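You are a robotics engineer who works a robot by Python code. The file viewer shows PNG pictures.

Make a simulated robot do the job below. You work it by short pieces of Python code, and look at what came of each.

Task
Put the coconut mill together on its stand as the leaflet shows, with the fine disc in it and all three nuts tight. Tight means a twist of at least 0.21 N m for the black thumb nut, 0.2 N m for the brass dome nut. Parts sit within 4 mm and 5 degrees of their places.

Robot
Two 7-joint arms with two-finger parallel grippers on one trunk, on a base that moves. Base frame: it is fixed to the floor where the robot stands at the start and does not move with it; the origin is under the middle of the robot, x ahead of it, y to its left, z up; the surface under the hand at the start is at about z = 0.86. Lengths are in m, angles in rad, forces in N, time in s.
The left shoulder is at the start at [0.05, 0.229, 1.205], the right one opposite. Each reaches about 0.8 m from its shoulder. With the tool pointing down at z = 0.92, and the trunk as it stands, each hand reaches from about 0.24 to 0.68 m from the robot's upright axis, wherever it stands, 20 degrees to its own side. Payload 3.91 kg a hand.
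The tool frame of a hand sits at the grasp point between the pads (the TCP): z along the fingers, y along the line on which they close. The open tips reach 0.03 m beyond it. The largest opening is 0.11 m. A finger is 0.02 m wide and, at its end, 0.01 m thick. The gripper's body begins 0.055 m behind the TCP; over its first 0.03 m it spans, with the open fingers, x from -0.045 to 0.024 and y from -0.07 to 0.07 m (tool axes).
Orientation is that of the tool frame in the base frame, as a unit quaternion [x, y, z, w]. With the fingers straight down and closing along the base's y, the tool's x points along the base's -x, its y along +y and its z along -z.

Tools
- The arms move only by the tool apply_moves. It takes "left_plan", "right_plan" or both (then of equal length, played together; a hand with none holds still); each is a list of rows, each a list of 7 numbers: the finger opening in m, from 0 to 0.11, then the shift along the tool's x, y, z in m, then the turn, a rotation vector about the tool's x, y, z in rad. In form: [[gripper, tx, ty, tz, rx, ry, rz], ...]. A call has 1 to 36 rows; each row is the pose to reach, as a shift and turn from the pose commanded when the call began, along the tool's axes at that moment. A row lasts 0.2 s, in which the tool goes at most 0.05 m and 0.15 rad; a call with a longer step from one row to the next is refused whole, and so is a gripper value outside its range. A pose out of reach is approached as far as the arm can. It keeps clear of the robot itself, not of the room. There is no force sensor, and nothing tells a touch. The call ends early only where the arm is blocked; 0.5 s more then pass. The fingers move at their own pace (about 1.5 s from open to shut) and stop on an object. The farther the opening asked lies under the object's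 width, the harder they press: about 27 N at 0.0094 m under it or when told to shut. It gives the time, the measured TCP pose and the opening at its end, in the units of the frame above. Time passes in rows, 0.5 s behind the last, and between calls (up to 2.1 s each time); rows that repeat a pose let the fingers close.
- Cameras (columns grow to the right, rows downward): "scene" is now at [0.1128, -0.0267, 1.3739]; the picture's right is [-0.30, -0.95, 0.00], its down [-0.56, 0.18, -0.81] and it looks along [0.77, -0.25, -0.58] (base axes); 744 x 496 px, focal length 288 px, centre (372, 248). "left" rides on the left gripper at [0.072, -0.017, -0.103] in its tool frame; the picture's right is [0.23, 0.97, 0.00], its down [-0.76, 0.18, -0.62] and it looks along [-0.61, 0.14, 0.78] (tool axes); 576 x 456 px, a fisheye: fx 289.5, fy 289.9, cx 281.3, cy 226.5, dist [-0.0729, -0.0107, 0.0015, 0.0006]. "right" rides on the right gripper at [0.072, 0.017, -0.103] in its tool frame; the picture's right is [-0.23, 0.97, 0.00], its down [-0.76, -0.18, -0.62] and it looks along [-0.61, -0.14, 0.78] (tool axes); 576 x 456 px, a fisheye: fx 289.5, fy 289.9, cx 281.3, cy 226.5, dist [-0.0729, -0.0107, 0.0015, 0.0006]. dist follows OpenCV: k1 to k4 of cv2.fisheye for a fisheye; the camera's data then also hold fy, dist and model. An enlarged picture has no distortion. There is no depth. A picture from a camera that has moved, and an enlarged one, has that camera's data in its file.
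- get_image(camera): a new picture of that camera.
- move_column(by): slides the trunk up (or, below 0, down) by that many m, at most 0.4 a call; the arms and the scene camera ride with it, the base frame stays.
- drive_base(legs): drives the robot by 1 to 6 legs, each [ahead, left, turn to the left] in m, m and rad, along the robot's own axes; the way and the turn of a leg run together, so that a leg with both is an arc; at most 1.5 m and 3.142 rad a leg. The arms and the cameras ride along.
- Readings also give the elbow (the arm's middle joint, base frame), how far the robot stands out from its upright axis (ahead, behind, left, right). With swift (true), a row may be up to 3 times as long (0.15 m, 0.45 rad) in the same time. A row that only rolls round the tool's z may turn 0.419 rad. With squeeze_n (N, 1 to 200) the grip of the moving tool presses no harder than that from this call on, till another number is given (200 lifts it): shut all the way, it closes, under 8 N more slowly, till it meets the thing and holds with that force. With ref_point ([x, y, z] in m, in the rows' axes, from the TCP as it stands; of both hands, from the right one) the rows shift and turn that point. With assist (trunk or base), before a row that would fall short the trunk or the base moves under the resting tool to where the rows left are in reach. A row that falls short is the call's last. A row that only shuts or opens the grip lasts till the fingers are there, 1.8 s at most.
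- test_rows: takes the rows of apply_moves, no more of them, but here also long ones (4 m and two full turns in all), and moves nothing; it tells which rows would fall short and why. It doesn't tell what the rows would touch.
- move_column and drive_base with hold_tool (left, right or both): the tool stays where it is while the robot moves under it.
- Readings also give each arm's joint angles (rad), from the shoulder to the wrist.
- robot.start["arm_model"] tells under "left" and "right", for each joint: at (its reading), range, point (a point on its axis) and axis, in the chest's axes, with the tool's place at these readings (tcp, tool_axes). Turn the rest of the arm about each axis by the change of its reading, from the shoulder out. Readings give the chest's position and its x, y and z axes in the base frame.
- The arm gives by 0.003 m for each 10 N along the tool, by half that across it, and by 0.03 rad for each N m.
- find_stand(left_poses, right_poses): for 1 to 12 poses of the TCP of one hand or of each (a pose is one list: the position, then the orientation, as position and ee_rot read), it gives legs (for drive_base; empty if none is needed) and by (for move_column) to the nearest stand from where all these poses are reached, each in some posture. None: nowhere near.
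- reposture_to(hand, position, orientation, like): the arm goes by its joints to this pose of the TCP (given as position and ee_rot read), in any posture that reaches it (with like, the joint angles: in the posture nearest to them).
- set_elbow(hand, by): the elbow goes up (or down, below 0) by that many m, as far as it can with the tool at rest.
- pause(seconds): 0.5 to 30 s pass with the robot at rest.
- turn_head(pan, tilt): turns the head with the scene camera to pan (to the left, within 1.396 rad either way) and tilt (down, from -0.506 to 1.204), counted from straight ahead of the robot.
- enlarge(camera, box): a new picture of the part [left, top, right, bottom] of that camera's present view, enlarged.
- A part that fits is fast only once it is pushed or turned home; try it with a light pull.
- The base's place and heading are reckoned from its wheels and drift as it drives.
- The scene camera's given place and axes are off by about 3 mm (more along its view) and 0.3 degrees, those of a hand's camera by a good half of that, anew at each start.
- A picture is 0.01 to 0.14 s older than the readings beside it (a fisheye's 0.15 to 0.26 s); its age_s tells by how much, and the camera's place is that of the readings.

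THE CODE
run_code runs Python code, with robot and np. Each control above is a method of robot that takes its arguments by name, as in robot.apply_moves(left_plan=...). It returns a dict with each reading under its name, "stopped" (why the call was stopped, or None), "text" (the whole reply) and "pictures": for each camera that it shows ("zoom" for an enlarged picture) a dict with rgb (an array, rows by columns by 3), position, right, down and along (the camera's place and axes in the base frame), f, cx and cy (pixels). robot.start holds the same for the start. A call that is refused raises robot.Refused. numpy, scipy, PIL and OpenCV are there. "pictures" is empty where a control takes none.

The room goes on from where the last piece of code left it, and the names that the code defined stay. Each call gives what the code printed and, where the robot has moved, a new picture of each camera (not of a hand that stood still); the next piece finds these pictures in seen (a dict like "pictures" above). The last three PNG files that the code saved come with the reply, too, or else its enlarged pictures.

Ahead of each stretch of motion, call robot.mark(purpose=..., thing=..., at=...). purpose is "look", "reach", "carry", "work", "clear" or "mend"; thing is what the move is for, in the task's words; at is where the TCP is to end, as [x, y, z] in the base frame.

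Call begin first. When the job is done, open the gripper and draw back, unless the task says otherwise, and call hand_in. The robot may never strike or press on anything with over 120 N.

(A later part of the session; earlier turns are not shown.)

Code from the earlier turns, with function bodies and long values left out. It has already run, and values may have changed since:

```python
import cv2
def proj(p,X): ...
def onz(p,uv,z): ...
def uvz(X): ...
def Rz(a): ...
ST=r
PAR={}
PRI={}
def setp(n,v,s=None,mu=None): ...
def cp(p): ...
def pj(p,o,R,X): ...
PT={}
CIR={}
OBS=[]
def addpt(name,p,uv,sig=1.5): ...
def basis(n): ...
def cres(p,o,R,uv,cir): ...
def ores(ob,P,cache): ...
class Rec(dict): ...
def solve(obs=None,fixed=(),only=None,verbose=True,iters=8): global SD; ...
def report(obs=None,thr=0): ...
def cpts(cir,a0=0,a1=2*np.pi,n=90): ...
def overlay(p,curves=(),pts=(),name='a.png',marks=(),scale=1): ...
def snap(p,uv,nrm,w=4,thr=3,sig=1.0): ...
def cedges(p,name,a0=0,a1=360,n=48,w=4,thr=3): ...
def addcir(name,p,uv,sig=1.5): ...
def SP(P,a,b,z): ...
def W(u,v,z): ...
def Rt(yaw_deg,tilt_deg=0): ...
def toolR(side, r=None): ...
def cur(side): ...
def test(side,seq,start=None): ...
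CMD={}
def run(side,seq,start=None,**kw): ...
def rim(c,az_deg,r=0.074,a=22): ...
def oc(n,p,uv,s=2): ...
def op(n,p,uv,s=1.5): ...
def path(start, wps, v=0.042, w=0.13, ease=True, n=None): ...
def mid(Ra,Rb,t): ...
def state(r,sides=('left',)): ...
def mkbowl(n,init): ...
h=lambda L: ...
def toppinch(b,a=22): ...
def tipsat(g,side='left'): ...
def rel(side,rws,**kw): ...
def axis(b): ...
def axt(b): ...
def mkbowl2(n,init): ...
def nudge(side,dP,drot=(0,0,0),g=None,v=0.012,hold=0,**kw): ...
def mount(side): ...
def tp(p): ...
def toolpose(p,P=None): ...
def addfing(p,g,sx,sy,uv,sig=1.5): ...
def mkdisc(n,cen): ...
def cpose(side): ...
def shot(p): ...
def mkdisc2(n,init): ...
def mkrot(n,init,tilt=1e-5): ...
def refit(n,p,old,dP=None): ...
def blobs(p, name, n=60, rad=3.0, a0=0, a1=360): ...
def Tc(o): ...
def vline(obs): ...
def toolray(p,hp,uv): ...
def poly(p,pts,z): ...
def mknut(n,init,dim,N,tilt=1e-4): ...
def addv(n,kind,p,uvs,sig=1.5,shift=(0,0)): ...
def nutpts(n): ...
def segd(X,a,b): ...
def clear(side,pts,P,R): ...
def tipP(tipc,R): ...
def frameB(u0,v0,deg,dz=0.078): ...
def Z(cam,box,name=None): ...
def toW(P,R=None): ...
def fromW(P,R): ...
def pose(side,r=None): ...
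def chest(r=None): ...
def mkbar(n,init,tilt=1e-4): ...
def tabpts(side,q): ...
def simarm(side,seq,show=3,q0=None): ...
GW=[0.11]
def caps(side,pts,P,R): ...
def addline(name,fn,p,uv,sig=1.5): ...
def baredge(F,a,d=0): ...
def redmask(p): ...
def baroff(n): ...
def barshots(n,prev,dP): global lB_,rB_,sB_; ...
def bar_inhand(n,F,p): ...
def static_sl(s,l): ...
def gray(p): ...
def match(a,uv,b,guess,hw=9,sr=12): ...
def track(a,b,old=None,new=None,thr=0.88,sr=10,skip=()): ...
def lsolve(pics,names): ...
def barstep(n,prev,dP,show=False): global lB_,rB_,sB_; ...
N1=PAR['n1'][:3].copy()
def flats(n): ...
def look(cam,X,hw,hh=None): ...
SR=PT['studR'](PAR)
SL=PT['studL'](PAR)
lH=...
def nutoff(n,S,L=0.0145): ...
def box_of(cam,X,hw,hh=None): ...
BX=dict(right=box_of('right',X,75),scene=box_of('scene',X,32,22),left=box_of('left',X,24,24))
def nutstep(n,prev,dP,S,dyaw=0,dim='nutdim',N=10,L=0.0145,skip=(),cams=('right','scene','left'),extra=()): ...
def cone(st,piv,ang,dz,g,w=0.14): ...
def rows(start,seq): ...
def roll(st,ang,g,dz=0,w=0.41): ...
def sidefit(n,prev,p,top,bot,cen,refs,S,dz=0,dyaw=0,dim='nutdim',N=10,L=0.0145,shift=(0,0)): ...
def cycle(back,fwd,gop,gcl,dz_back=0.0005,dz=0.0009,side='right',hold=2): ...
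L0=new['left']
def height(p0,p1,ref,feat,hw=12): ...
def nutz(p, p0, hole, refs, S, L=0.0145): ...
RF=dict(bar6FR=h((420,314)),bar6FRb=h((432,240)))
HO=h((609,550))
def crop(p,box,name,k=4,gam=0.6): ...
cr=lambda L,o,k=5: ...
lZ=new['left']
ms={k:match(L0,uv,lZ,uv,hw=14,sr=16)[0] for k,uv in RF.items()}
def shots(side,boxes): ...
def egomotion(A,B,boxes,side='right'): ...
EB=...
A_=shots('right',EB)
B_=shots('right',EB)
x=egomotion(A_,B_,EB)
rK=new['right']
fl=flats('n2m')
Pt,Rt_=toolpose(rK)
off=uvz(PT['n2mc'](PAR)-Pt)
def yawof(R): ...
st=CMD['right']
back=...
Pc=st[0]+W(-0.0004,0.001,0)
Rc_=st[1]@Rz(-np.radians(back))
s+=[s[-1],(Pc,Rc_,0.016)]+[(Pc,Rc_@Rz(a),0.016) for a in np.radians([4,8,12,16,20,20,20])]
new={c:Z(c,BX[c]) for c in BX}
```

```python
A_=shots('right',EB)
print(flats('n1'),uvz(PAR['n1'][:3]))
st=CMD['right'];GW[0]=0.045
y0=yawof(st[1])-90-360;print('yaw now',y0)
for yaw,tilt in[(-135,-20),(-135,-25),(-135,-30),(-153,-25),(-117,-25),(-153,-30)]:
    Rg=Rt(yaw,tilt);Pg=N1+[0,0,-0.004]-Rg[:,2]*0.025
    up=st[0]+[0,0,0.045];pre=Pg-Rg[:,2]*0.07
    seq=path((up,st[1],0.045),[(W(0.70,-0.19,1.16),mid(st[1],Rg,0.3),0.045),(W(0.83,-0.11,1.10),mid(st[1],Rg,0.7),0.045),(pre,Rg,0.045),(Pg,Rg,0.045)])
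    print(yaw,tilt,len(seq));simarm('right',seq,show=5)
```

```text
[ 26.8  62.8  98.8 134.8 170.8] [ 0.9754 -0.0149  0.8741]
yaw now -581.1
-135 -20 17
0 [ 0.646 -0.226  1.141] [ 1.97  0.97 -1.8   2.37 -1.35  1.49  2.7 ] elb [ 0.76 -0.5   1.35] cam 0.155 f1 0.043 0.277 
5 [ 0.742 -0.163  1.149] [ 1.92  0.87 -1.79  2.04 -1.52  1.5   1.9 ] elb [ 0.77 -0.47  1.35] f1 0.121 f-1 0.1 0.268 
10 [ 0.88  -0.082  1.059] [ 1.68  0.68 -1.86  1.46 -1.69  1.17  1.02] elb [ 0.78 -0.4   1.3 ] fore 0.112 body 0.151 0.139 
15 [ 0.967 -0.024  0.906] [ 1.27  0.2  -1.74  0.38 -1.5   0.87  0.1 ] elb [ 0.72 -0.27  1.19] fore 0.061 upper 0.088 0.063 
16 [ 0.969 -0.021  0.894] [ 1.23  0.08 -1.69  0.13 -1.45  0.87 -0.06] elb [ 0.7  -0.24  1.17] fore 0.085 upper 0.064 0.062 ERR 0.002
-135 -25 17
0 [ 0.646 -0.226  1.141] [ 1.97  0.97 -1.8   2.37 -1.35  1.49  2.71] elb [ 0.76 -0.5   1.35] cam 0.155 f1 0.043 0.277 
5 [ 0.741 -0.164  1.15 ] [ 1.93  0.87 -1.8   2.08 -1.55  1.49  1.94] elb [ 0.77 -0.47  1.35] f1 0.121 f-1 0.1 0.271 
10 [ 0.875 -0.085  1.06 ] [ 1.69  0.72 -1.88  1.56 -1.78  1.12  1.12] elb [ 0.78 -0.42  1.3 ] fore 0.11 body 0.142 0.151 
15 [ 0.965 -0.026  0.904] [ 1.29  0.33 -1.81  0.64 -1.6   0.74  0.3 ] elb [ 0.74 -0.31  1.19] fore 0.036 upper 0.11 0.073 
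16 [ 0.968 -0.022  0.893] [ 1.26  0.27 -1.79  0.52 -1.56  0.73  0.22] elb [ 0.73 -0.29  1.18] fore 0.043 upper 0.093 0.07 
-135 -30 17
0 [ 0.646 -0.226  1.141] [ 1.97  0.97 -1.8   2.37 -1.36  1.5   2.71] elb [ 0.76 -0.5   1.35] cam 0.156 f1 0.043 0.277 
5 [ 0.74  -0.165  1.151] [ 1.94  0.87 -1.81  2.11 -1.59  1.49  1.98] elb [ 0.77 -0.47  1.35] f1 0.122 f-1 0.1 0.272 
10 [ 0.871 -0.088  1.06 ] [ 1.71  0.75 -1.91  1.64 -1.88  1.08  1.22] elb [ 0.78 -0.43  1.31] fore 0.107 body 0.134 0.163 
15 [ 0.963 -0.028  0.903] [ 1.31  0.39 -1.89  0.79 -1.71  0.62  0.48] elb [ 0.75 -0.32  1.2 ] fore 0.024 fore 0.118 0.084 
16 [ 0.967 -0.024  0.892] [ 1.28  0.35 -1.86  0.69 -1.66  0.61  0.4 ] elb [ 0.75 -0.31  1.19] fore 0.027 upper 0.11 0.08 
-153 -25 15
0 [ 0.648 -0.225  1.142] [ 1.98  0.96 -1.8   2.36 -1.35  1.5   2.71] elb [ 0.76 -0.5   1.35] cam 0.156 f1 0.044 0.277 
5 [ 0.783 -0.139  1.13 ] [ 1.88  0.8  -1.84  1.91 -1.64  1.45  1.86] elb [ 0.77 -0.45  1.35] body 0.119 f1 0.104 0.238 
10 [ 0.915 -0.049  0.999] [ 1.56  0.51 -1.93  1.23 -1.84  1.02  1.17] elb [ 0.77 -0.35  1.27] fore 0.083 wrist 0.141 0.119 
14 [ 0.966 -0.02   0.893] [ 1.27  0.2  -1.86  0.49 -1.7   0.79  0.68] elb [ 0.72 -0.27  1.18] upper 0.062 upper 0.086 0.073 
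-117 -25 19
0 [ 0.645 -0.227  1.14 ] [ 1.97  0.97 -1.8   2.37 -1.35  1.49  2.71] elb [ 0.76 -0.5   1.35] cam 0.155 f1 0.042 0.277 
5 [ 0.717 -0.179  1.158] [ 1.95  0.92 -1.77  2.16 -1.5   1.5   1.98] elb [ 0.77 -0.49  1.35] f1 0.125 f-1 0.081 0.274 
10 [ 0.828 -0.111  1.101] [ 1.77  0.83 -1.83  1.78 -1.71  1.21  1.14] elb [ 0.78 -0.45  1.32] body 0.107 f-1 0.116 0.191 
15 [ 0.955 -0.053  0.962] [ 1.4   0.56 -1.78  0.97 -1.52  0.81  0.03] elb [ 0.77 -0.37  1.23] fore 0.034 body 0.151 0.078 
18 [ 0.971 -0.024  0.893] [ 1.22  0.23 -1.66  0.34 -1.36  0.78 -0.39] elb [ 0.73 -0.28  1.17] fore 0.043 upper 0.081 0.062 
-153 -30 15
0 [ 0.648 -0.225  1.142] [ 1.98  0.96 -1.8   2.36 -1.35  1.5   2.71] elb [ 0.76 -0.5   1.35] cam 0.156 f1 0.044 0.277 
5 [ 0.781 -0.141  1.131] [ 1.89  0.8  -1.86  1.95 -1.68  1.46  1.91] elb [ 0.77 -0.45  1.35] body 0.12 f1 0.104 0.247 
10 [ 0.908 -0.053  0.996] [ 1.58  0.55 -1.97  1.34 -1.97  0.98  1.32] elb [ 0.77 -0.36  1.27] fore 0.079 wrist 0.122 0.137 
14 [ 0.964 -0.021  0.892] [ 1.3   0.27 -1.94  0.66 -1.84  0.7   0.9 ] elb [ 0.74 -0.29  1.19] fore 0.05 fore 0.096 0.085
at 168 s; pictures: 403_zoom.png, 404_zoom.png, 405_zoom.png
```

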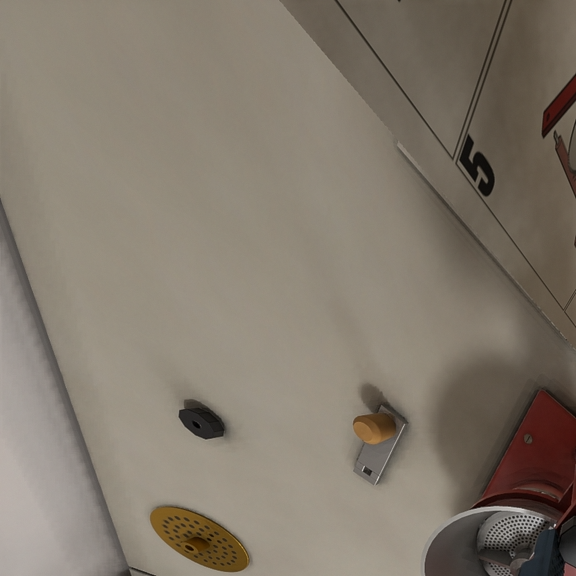

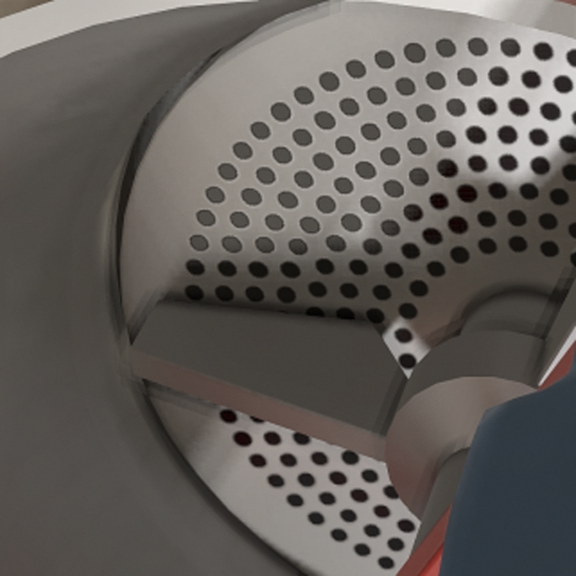

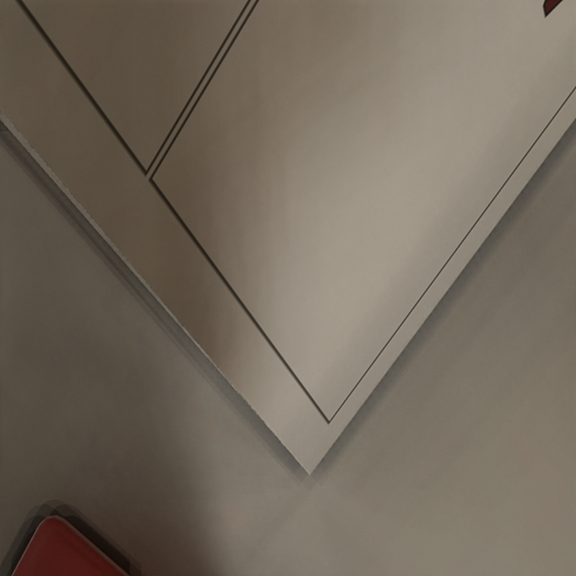

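```python
for yaw,tilt in[(-135.2,-24),(-171.2,-28)]:
    Rg=Rt(yaw,tilt);Pg=N1+[0,0,-0.004]-Rg[:,2]*0.025
    up=st[0]+[0,0,0.045];pre=Pg-Rg[:,2]*0.06
    seq=path((up,st[1],0.045),[(W(0.69,-0.19,1.16),mid(st[1],Rg,0.3),0.045),(W(0.82,-0.09,1.10),mid(st[1],Rg,0.75),0.045),(pre,Rg,0.045),(Pg,Rg,0.045,0.02)])
    print(yaw,tilt,len(seq));simarm('right',seq[6:],show=1)
    t=test('right',seq,start=st)
```

```text
-135.2 -24 19
0 [ 0.75  -0.138  1.141] [ 1.91  0.8  -1.83  2.   -1.6   1.43  1.81] elb [ 0.77 -0.45  1.35] body 0.133 f1 0.097 0.265 
1 [ 0.775 -0.118  1.127] [ 1.87  0.77 -1.84  1.91 -1.65  1.38  1.64] elb [ 0.77 -0.44  1.34] body 0.126 f1 0.099 0.241 
2 [ 0.801 -0.1    1.112] [ 1.83  0.74 -1.86  1.81 -1.7   1.31  1.47] elb [ 0.78 -0.43  1.34] body 0.125 f-1 0.11 0.218 
3 [ 0.827 -0.087  1.095] [ 1.78  0.72 -1.87  1.71 -1.74  1.23  1.3 ] elb [ 0.78 -0.42  1.33] body 0.128 f-1 0.123 0.196 
4 [ 0.856 -0.075  1.07 ] [ 1.72  0.69 -1.89  1.59 -1.76  1.15  1.16] elb [ 0.78 -0.41  1.31] fore 0.123 f-1 0.141 0.169 
5 [ 0.887 -0.064  1.038] [ 1.65  0.64 -1.9   1.43 -1.76  1.05  1.  ] elb [ 0.78 -0.39  1.29] fore 0.099 body 0.139 0.141 
6 [ 0.916 -0.054  1.002] [ 1.56  0.58 -1.9   1.25 -1.75  0.95  0.82] elb [ 0.78 -0.37  1.27] fore 0.076 body 0.143 0.115 
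7 [ 0.939 -0.045  0.97 ] [ 1.48  0.52 -1.89  1.07 -1.71  0.86  0.64] elb [ 0.77 -0.36  1.25] fore 0.055 body 0.153 0.095 
8 [ 0.952 -0.038  0.944] [ 1.41  0.46 -1.87  0.92 -1.66  0.81  0.48] elb [ 0.76 -0.34  1.23] fore 0.041 fore 0.151 0.084 
9 [ 0.961 -0.032  0.924] [ 1.35  0.39 -1.84  0.77 -1.62  0.78  0.38] elb [ 0.75 -0.32  1.21] fore 0.037 upper 0.132 0.076 
10 [ 0.967 -0.027  0.907] [ 1.3   0.31 -1.81  0.61 -1.57  0.77  0.28] elb [ 0.74 -0.3   1.19] fore 0.039 upper 0.109 0.07 
11 [ 0.968 -0.023  0.897] [ 1.27  0.26 -1.79  0.51 -1.55  0.76  0.21] elb [ 0.73 -0.29  1.19] fore 0.045 upper 0.095 0.068 
12 [ 0.968 -0.022  0.893] [ 1.26  0.24 -1.78  0.47 -1.54  0.76  0.19] elb [ 0.73 -0.28  1.18] fore 0.048 upper 0.089 0.068 
19 rows: every row is in reach
-171.2 -28 16
0 [ 0.82 -0.09  1.1 ] [ 1.83  0.61 -1.93  1.69 -1.76  1.4   1.86] elb [ 0.77 -0.39  1.34] body 0.14 f1 0.114 0.218 
1 [ 0.848 -0.072  1.075] [ 1.77  0.55 -1.95  1.55 -1.8   1.32  1.76] elb [ 0.77 -0.37  1.33] fore 0.144 body 0.131 0.192 
2 [ 0.875 -0.054  1.041] [ 1.69  0.49 -1.97  1.39 -1.84  1.23  1.67] elb [ 0.77 -0.35  1.3 ] fore 0.124 body 0.126 0.168 
3 [ 0.9   -0.039  1.004] [ 1.6   0.41 -1.99  1.21 -1.87  1.14  1.57] elb [ 0.76 -0.32  1.28] fore 0.104 wrist 0.131 0.145 
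4 [ 0.921 -0.027  0.97 ] [ 1.51  0.34 -2.    1.03 -1.89  1.05  1.47] elb [ 0.76 -0.3   1.25] fore 0.089 wrist 0.132 0.126 
5 [ 0.937 -0.021  0.944] [ 1.44  0.28 -2.    0.88 -1.89  0.97  1.37] elb [ 0.75 -0.29  1.23] upper 0.077 fore 0.122 0.113 
6 [ 0.949 -0.018  0.923] [ 1.38  0.22 -1.99  0.72 -1.86  0.93  1.28] elb [ 0.73 -0.28  1.21] upper 0.072 fore 0.11 0.101 
7 [ 0.958 -0.016  0.906] [ 1.32  0.16 -1.96  0.54 -1.82  0.88  1.18] elb [ 0.72 -0.26  1.2 ] upper 0.075 upper 0.091 0.091 
8 [ 0.963 -0.016  0.896] [ 1.28  0.11 -1.94  0.43 -1.8   0.86  1.11] elb [ 0.71 -0.25  1.18] upper 0.082 upper 0.076 0.087 
9 [ 0.964 -0.017  0.892] [ 1.26  0.09 -1.94  0.38 -1.79  0.85  1.08] elb [ 0.7  -0.25  1.18] upper 0.085 upper 0.07 0.086 
16 rows: every row is in reach
at 168 s; pictures: scene
```

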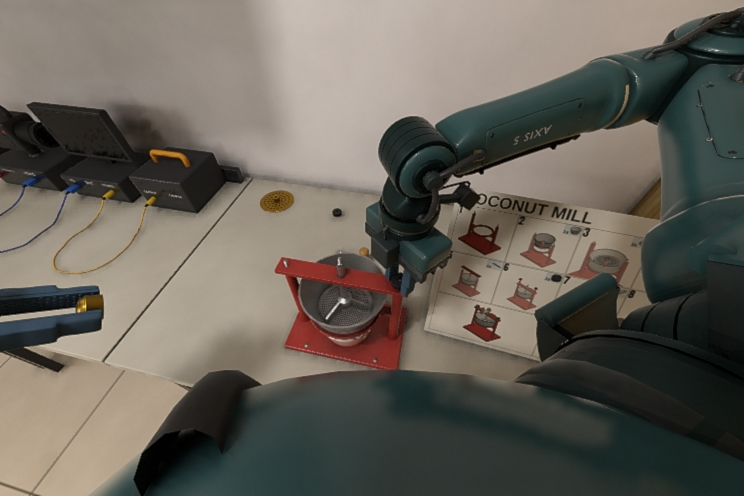

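```python
st=CMD['right'];robot.mark(purpose='clear',thing='black thumb nut',at=list(map(float,fromW(st[0]+[0,0,0.045],st[1])[0])))
r=rel('right',[[0.045,0,0,0,0,0,0]])
B_=shots('right',EB);x=egomotion(A_,B_,EB);print('twist N m',-x[5]/0.03)
sT1=Z('scene',BX['scene'])
Rg=Rt(-135.2,-24);Pg=N1+[0,0,-0.004]-Rg[:,2]*0.025
st=CMD['right'];up=st[0]+[0,0,0.045];pre=Pg-Rg[:,2]*0.06
seq=path(st,[(up,st[1],0.045,0.03),(W(0.69,-0.19,1.16),mid(st[1],Rg,0.3),0.045),(W(0.82,-0.09,1.10),mid(st[1],Rg,0.75),0.045),(pre,Rg,0.045)])
t=test('right',seq,start=st)
if 'every row' in t['text']:
    robot.mark(purpose='reach',thing='black thumb nut',at=list(map(float,fromW(Pg,Rg)[0])))
    r=run('right',seq+seq[-1:]*2,start=st);print(clear('right',*tabpts('right',ST['right_joint angles'])))
    rN1b=look('right',N1,45);overlay(rN1b,[],nutpts('n1'),'a.png',scale=2)
    sM2=Z('scene',[262,215,422,355],'b.png');lM2=Z('left',[195,60,345,185],'c.png')
```

```text
t 168.5 stopped None chest [0.2118, -0.3361, 1.2799]
right uvz [ 0.6403 -0.2315  1.0865] grip 0.0456 q [1.852, 0.977, -1.892, 2.402, -1.525, 1.396, 2.796] elb [ 0.77  -0.488  1.327]
   err mm(uvz) [ 0.3 -1.  -2.3] rot mrad(uvz) [0.1 2.1 0. ]
n 110 shift mm [ 0.26 -0.73 -0.45] turn mrad [ -3.07   8.63 -20.6 ] sd [0.03 0.05 0.04 0.25 0.14 0.12] res 0.28
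twist N m 0.6867538264135168
17 rows: every row is in reach
t 172.5 stopped None chest [0.2118, -0.3361, 1.2845]
right uvz [ 0.9503 -0.0423  0.9461] grip 0.0456 q [1.388, 0.476, -1.834, 0.944, -1.714, 0.81, 0.496] elb [ 0.763 -0.333  1.226]
   err mm(uvz) [-0.6 -3.  -1.6] rot mrad(uvz) [-0.9 -4.8 -0.9]
{'leaf': ('fore', np.float64(0.039)), 'mill': ('fore', np.float64(0.15)), 'wall': np.float64(0.087)}
at 173 s; pictures: scene, right, a.png, b.png, c.png
```

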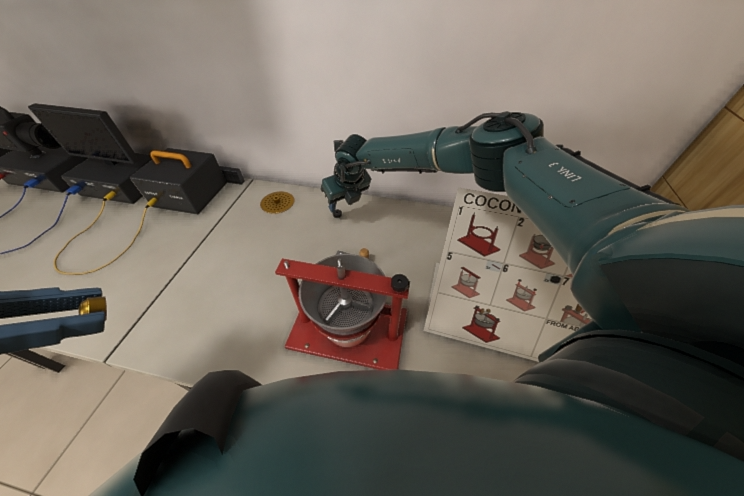

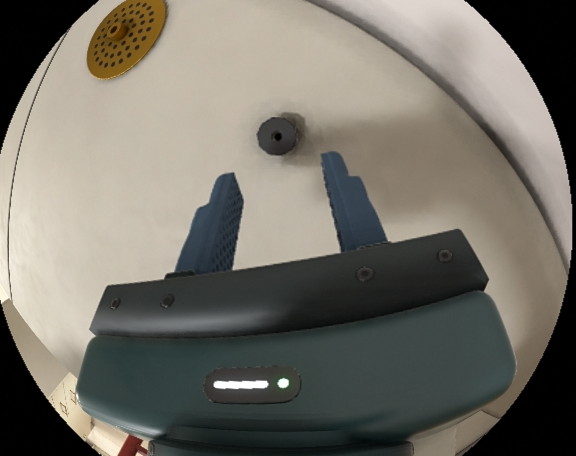

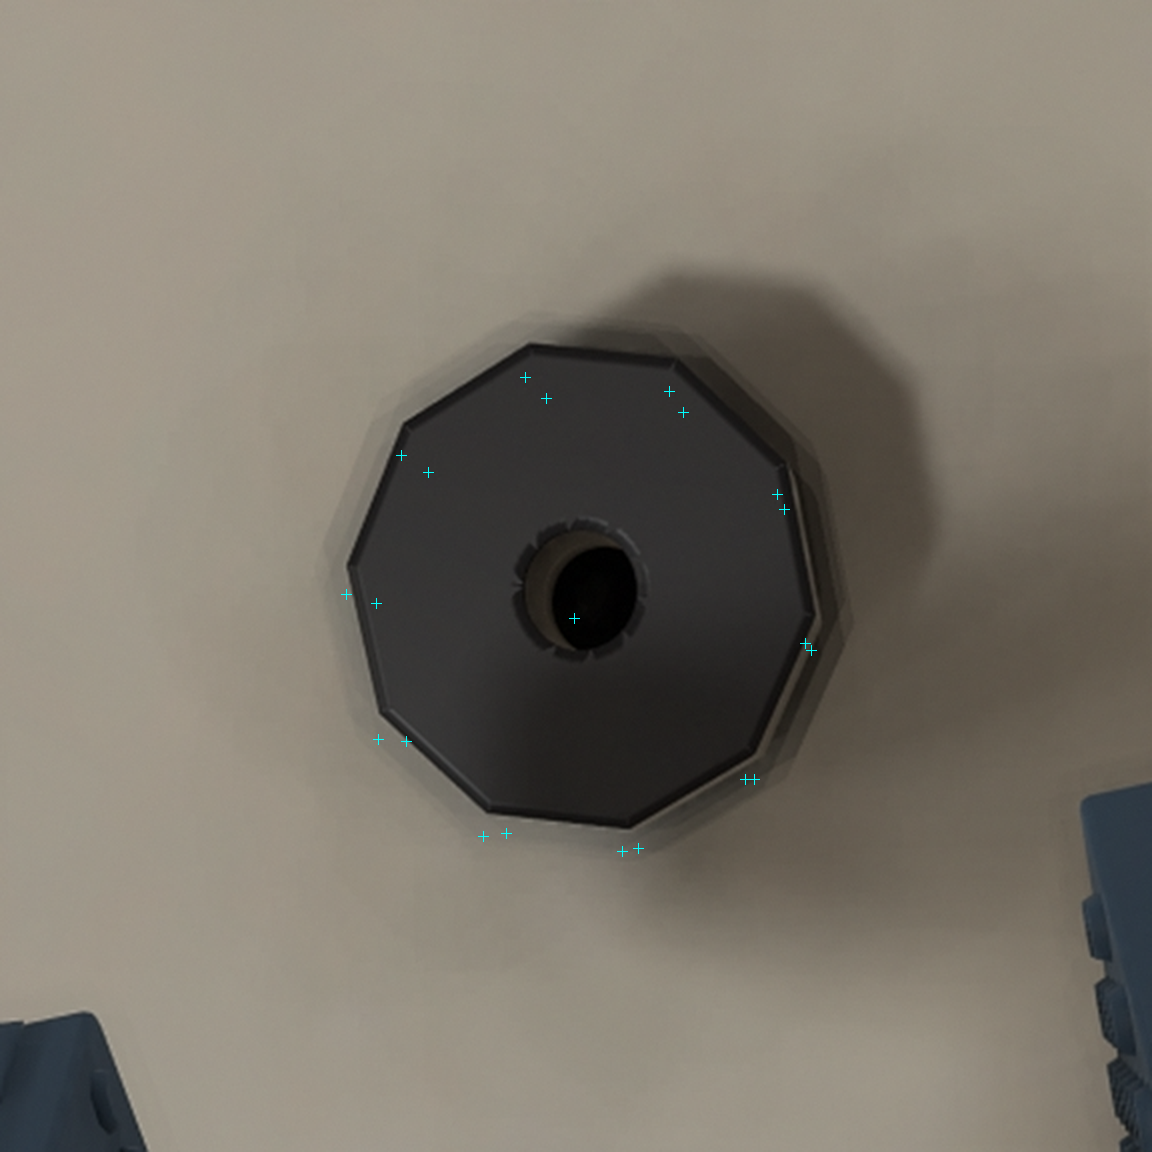

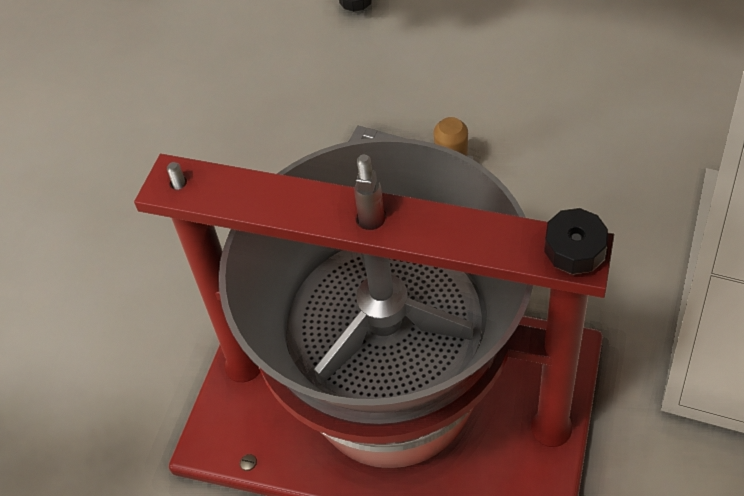

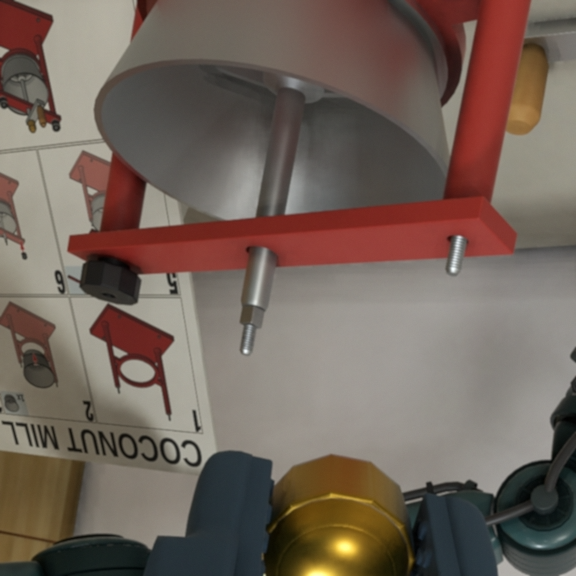

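```python
mknut('n1b',PAR['n1'].copy(),'nutdim',10,1e-4);PRI['n1b'][0][2]=0.875;PRI['n1b'][1][2]=0.001
addv('n1b','t',rN1b,h([(531,344),(677,359),(787,464),(814,617),(755,752),(630,829),(488,812),(381,712),(347,567),(405,425)]),shift=(3,-14));addpt('n1bc',rN1b,h((581,590)))
lsolve((rN1b,),['n1b']);report([o for o in OBS if o[2] is rN1b],1.5);N1=PAR['n1b'][:3].copy();print(uvz(N1),flats('n1b'),uvz(toolpose(rN1b)[0]))
st=CMD['right'];Rg=Rt(-135.2,-24);Pg=N1+[0,0,-0.0035]-Rg[:,2]*0.025
print('tips z',[round((Pg+Rg@[x,0,0.03])[2],4) for x in(-.01,.01)])
seq=path(st,[(Pg-Rg[:,2]*0.025,Rg,0.045,0.02),(Pg,Rg,0.045,0.011)])
robot.mark(purpose='reach',thing='black thumb nut',at=list(map(float,fromW(Pg,Rg)[0])))
r=run('right',seq+seq[-1:]*2,start=st);print(clear('right',*tabpts('right',ST['right_joint angles'])))
rN1c=look('right',N1,70);overlay(rN1c,[],nutpts('n1b')+list(tipsat(0.045,'right')),'a.png',scale=2)
sN1c=look('scene',N1,30,20);overlay(sN1c,[],nutpts('n1b')+list(tipsat(0.045,'right')),'b.png',scale=1)
```

```text
[ 0.977  -0.0146  0.8758] [ 26.8  62.8  98.8 134.8 170.8] [ 0.9502 -0.0423  0.946 ]
tips z [np.float64(0.8636), np.float64(0.8718)]
t 174.2 stopped None chest [0.2118, -0.336, 1.2845]
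right uvz [ 0.9701 -0.0236  0.8939] grip 0.0456 q [1.236, 0.229, -1.726, 0.424, -1.562, 0.761, 0.148] elb [ 0.725 -0.271  1.181]
   err mm(uvz) [ 0.3 -1.8 -1.2] rot mrad(uvz) [-1.6 -0.9  0.6]
{'leaf': ('fore', np.float64(0.051)), 'mill': ('upper', np.float64(0.086)), 'wall': np.float64(0.065)}
at 174 s; pictures: scene, right, a.png, b.png
```

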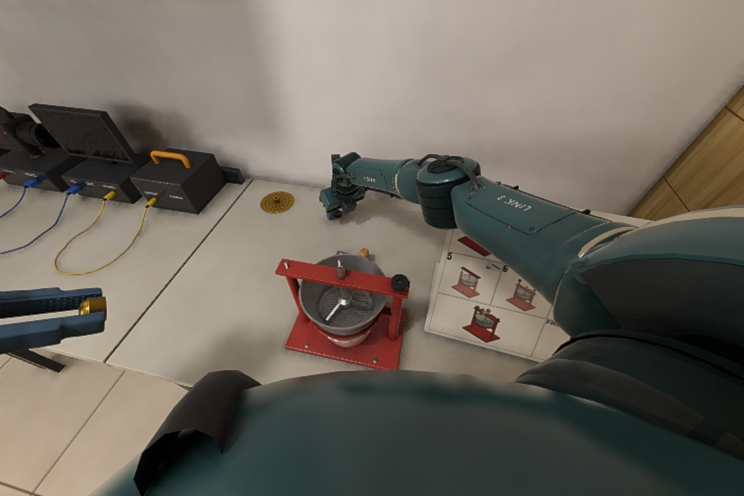

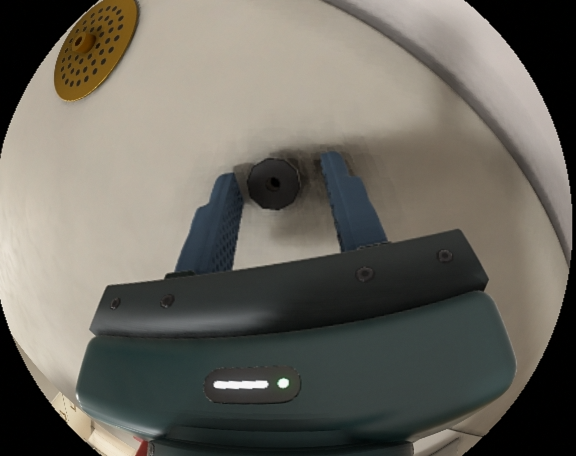

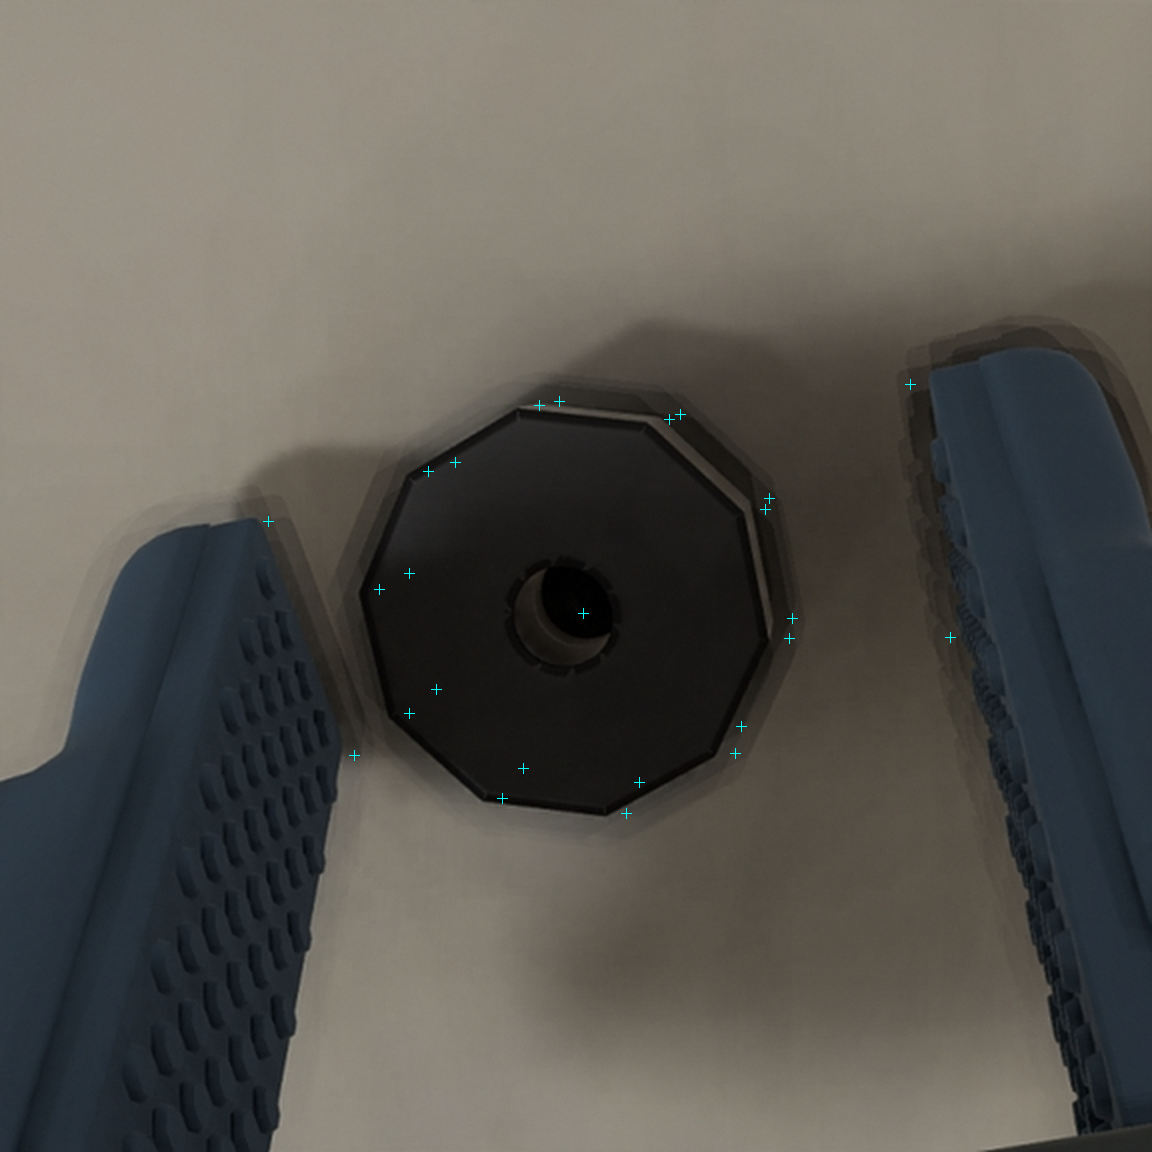

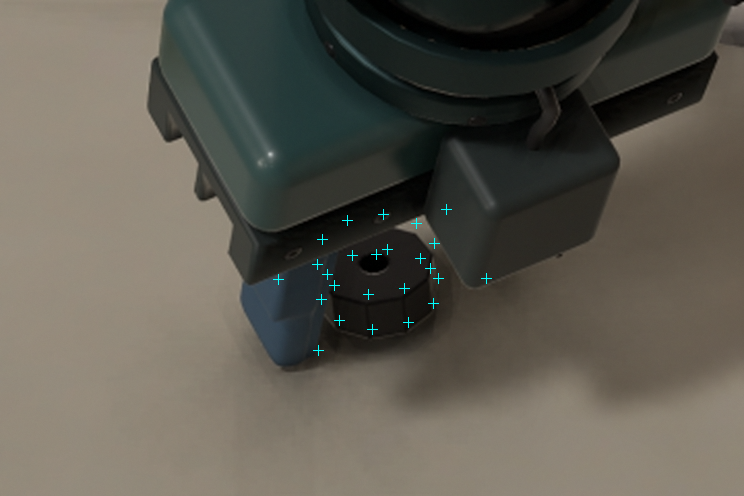

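```python
mknut('n1d',PAR['n1b'].copy(),'nutdim',10,1e-4);PRI['n1d'][1][2]=0.001
addv('n1d','t',rN1c,h([(519,408),(649,423),(745,511),(769,640),(715,755),(606,815),(483,800),(389,716),(359,592),(409,475)]),shift=(-10,1));addpt('n1dc',rN1c,h((563,616)))
lsolve((rN1c,),['n1d']);Pt,Rt_=toolpose(rN1c);o_=Rt_.T@(PT['n1dc'](PAR)-Pt);print('nut top in tool',o_,'5 mm lower',o_+Rt_.T@[0,0,-0.004])
dy=(o_[1]-0.0003)*0.75
r=rel('right',[[0.045,0,dy,0,0,0,0],[0.019,0,dy,0,0,0,0],[0.019,0,dy,0,0,0,0]])
rN1e=look('right',N1,70);overlay(rN1e,[],nutpts('n1d'),'a.png',scale=2)
```

```text
nut top in tool [ 0.0023 -0.0031  0.0215] 5 mm lower [ 0.0007 -0.0031  0.0252]
t 175.3 stopped None chest [0.2118, -0.3361, 1.2845]
right uvz [ 0.9685 -0.0222  0.8943] grip 0.0252 q [1.237, 0.229, -1.731, 0.436, -1.569, 0.761, 0.164] elb [ 0.721 -0.27   1.182]
   err mm(uvz) [ 0.6 -2.2 -0.8] rot mrad(uvz) [-2.3 -2.9 -0.6]
at 175 s; pictures: scene, right, a.png
```

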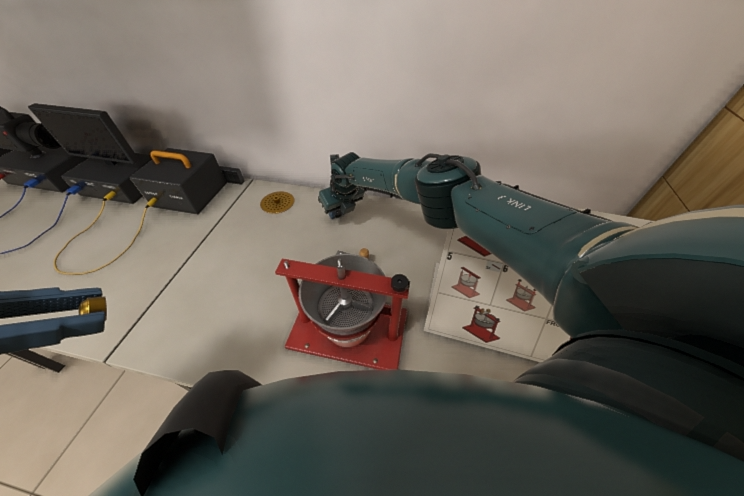

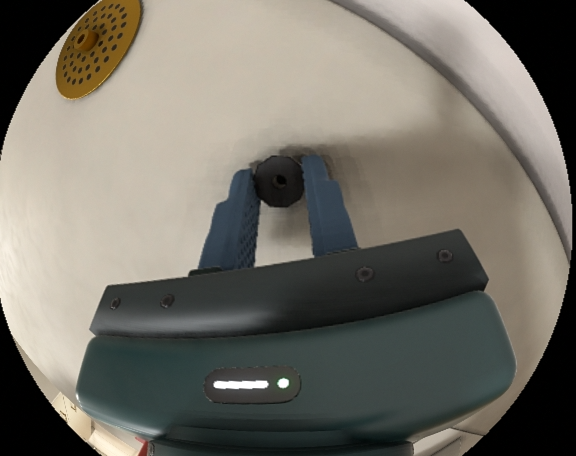

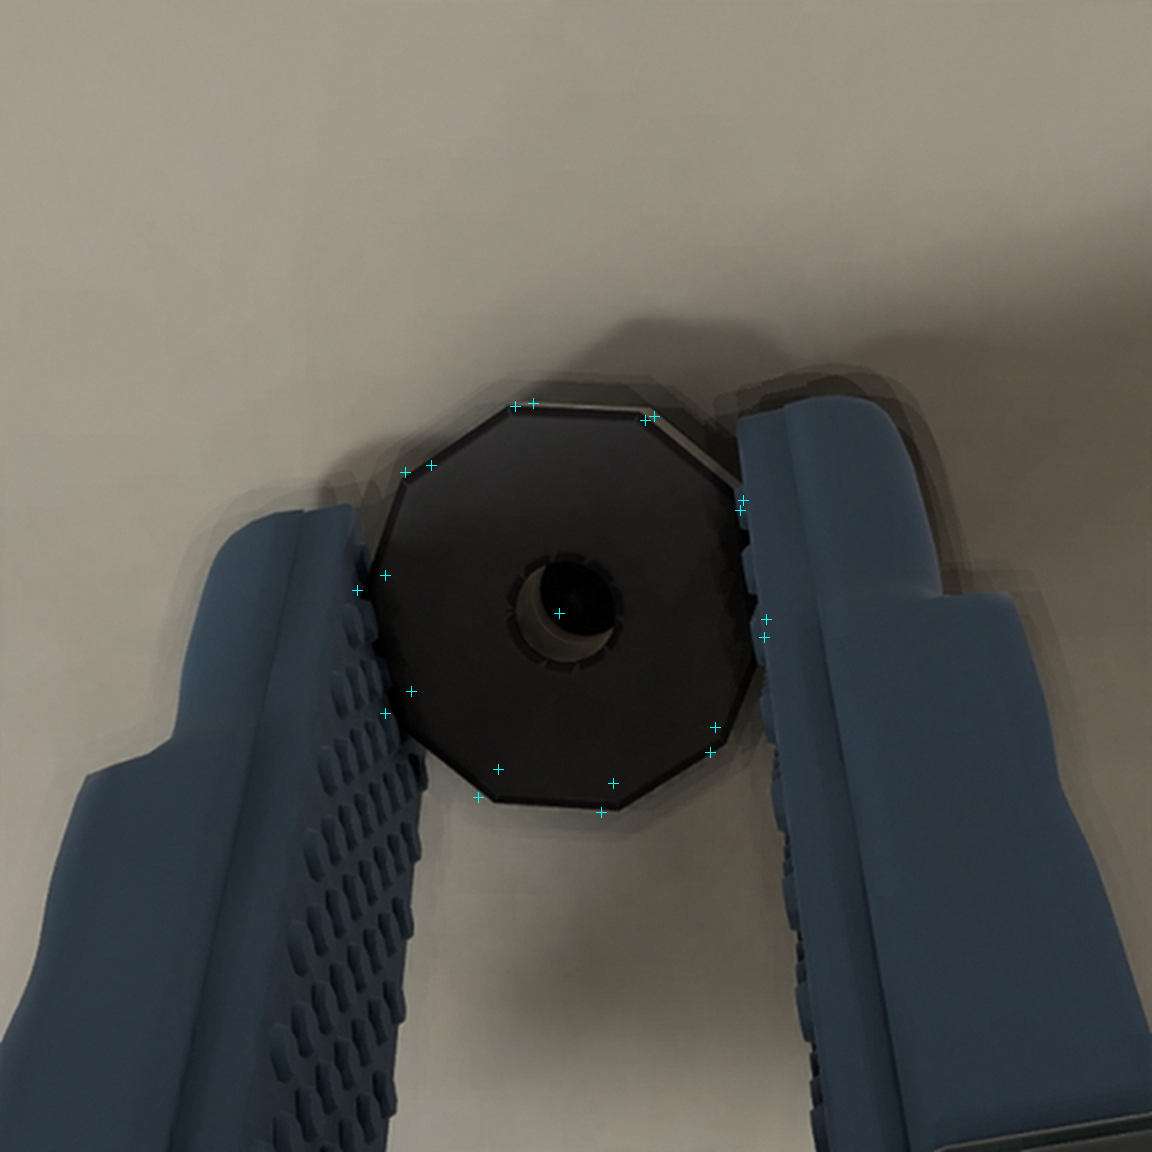

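```python
mknut('n1e',PAR['n1d']+[0,0,0,0,0,0.04],'nutdim',10,0.01);PRI['n1e'][1][2]=0.001
addv('n1e','t',rN1e,h([(511,405),(644,415),(725,744),(620,810),(495,803),(404,478)]),shift=(3,-1));addpt('n1ec',rN1e,h((565,611)))
lsolve((rN1e,),['n1e']);report([o for o in OBS if o[2] is rN1e],1.5);Pt,Rt_=toolpose(rN1e);NH1=Rt_.T@(PT['n1ec'](PAR)-Pt);print(NH1,Rt_.T@axt(PAR['n1e']));NH1[1]=0
st=CMD['right'];yaw=-40;Rs=Rt(yaw,-24);Ps=SL+[0,0,0.0148+0.014]-Rs@NH1
seq=path(st,[(st[0]+[0,0,0.03]-Rg[:,2]*0.03,Rg,0.019,0.025),(W(0.83,-0.03,1.08),Rt(-105,-24),0.019),(Ps+W(0.045,0,0.04),Rt(-52,-24),0.019),(Ps,Rs,0.019,0.02)])
GW[0]=0.027;print(len(seq));simarm('right',seq,show=2);t=test('right',seq,start=st)
```

```text
[0.0028 0.0002 0.022 ] [ 0.4073  0.0042 -0.9133]
19
0 [ 0.968 -0.023  0.906] [ 1.27  0.28 -1.75  0.53 -1.59  0.78  0.23] elb [ 0.74 -0.29  1.19] fore 0.046 upper 0.101 0.069 
2 [ 0.959 -0.029  0.954] [ 1.39  0.42 -1.8   0.84 -1.66  0.84  0.41] elb [ 0.76 -0.33  1.23] fore 0.049 upper 0.148 0.078 
4 [ 0.91  -0.029  1.016] [ 1.52  0.57 -1.8   1.2  -1.66  0.91  0.35] elb [ 0.78 -0.37  1.27] fore 0.077 body 0.138 0.126 
6 [ 0.841 -0.029  1.072] [ 1.63  0.66 -1.78  1.49 -1.63  1.    0.3 ] elb [ 0.78 -0.4   1.29] fore 0.113 body 0.126 0.182 
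8 [ 0.797 -0.035  1.103] [ 1.67  0.7  -1.74  1.63 -1.54  1.05  0.11] elb [ 0.78 -0.41  1.31] upper 0.127 f-1 0.108 0.216 
10 [ 0.759 -0.041  1.128] [ 1.7   0.72 -1.69  1.7  -1.44  1.11 -0.11] elb [ 0.78 -0.42  1.31] upper 0.134 f-1 0.092 0.246 
12 [ 0.725 -0.047  1.146] [ 1.71  0.72 -1.64  1.75 -1.34  1.17 -0.32] elb [ 0.78 -0.42  1.32] upper 0.138 f-1 0.074 0.261 
14 [ 0.693 -0.051  1.151] [ 1.7   0.7  -1.61  1.78 -1.26  1.23 -0.52] elb [ 0.78 -0.41  1.32] upper 0.137 f-1 0.061 0.261 
16 [ 0.664 -0.051  1.129] [ 1.66  0.67 -1.62  1.82 -1.28  1.2  -0.59] elb [ 0.78 -0.4   1.31] upper 0.127 f-1 0.032 0.261 
18 [ 0.651 -0.051  1.112] [ 1.62  0.65 -1.63  1.83 -1.3   1.18 -0.63] elb [ 0.78 -0.39  1.3 ] upper 0.119 f-1 0.017 0.261 
19 rows: every row is in reach
at 175 s; pictures: scene
```

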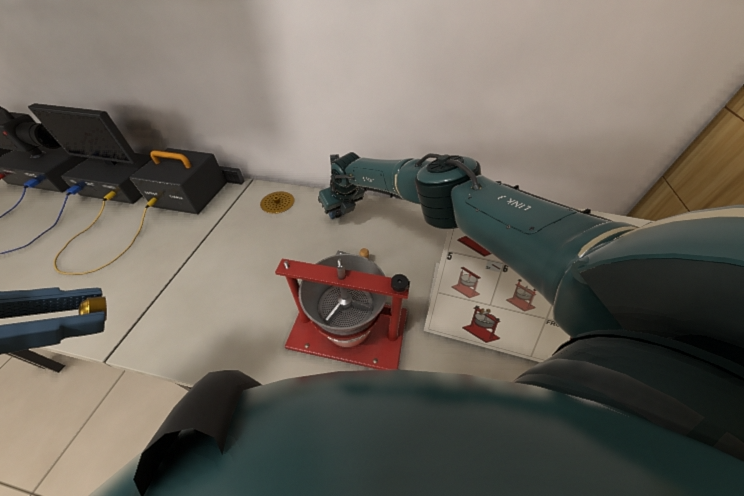

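```python
robot.mark(purpose='carry',thing='black thumb nut',at=list(map(float,fromW(Ps-[0,0,0.02],Rs)[0])))
r=run('right',seq+seq[-1:]*2,start=st)
mknut('n1h',np.r_[Ps+Rs@NH1-[0,0,0.002],0,0,PAR['n1e'][5]+np.radians(95.2)],'nutdim',10,0.02)
X=SL+[0,0,0.008]
BX=dict(right=box_of('right',X,75),scene=box_of('scene',X,32,22),left=box_of('left',X,32,32))
NP={c:Z(c,BX[c]) for c in BX}
for c,nm in zip(BX,('a.png','b.png','c.png')): overlay(NP[c],['bar6hL'],nutpts('n1h')+['studL','bar6FL','bar6BL'],nm,scale=2)
```

```text
t 179.7 stopped None chest [0.212, -0.336, 1.284]
right uvz [ 0.6496 -0.0514  1.1102] grip 0.0252 q [1.623, 0.649, -1.639, 1.833, -1.295, 1.178, -0.634] elb [ 0.779 -0.382  1.297]
   err mm(uvz) [-1.  -0.8 -1.4] rot mrad(uvz) [0.1 2.  2.1]
at 180 s; pictures: scene, right, a.png, b.png, c.png
```

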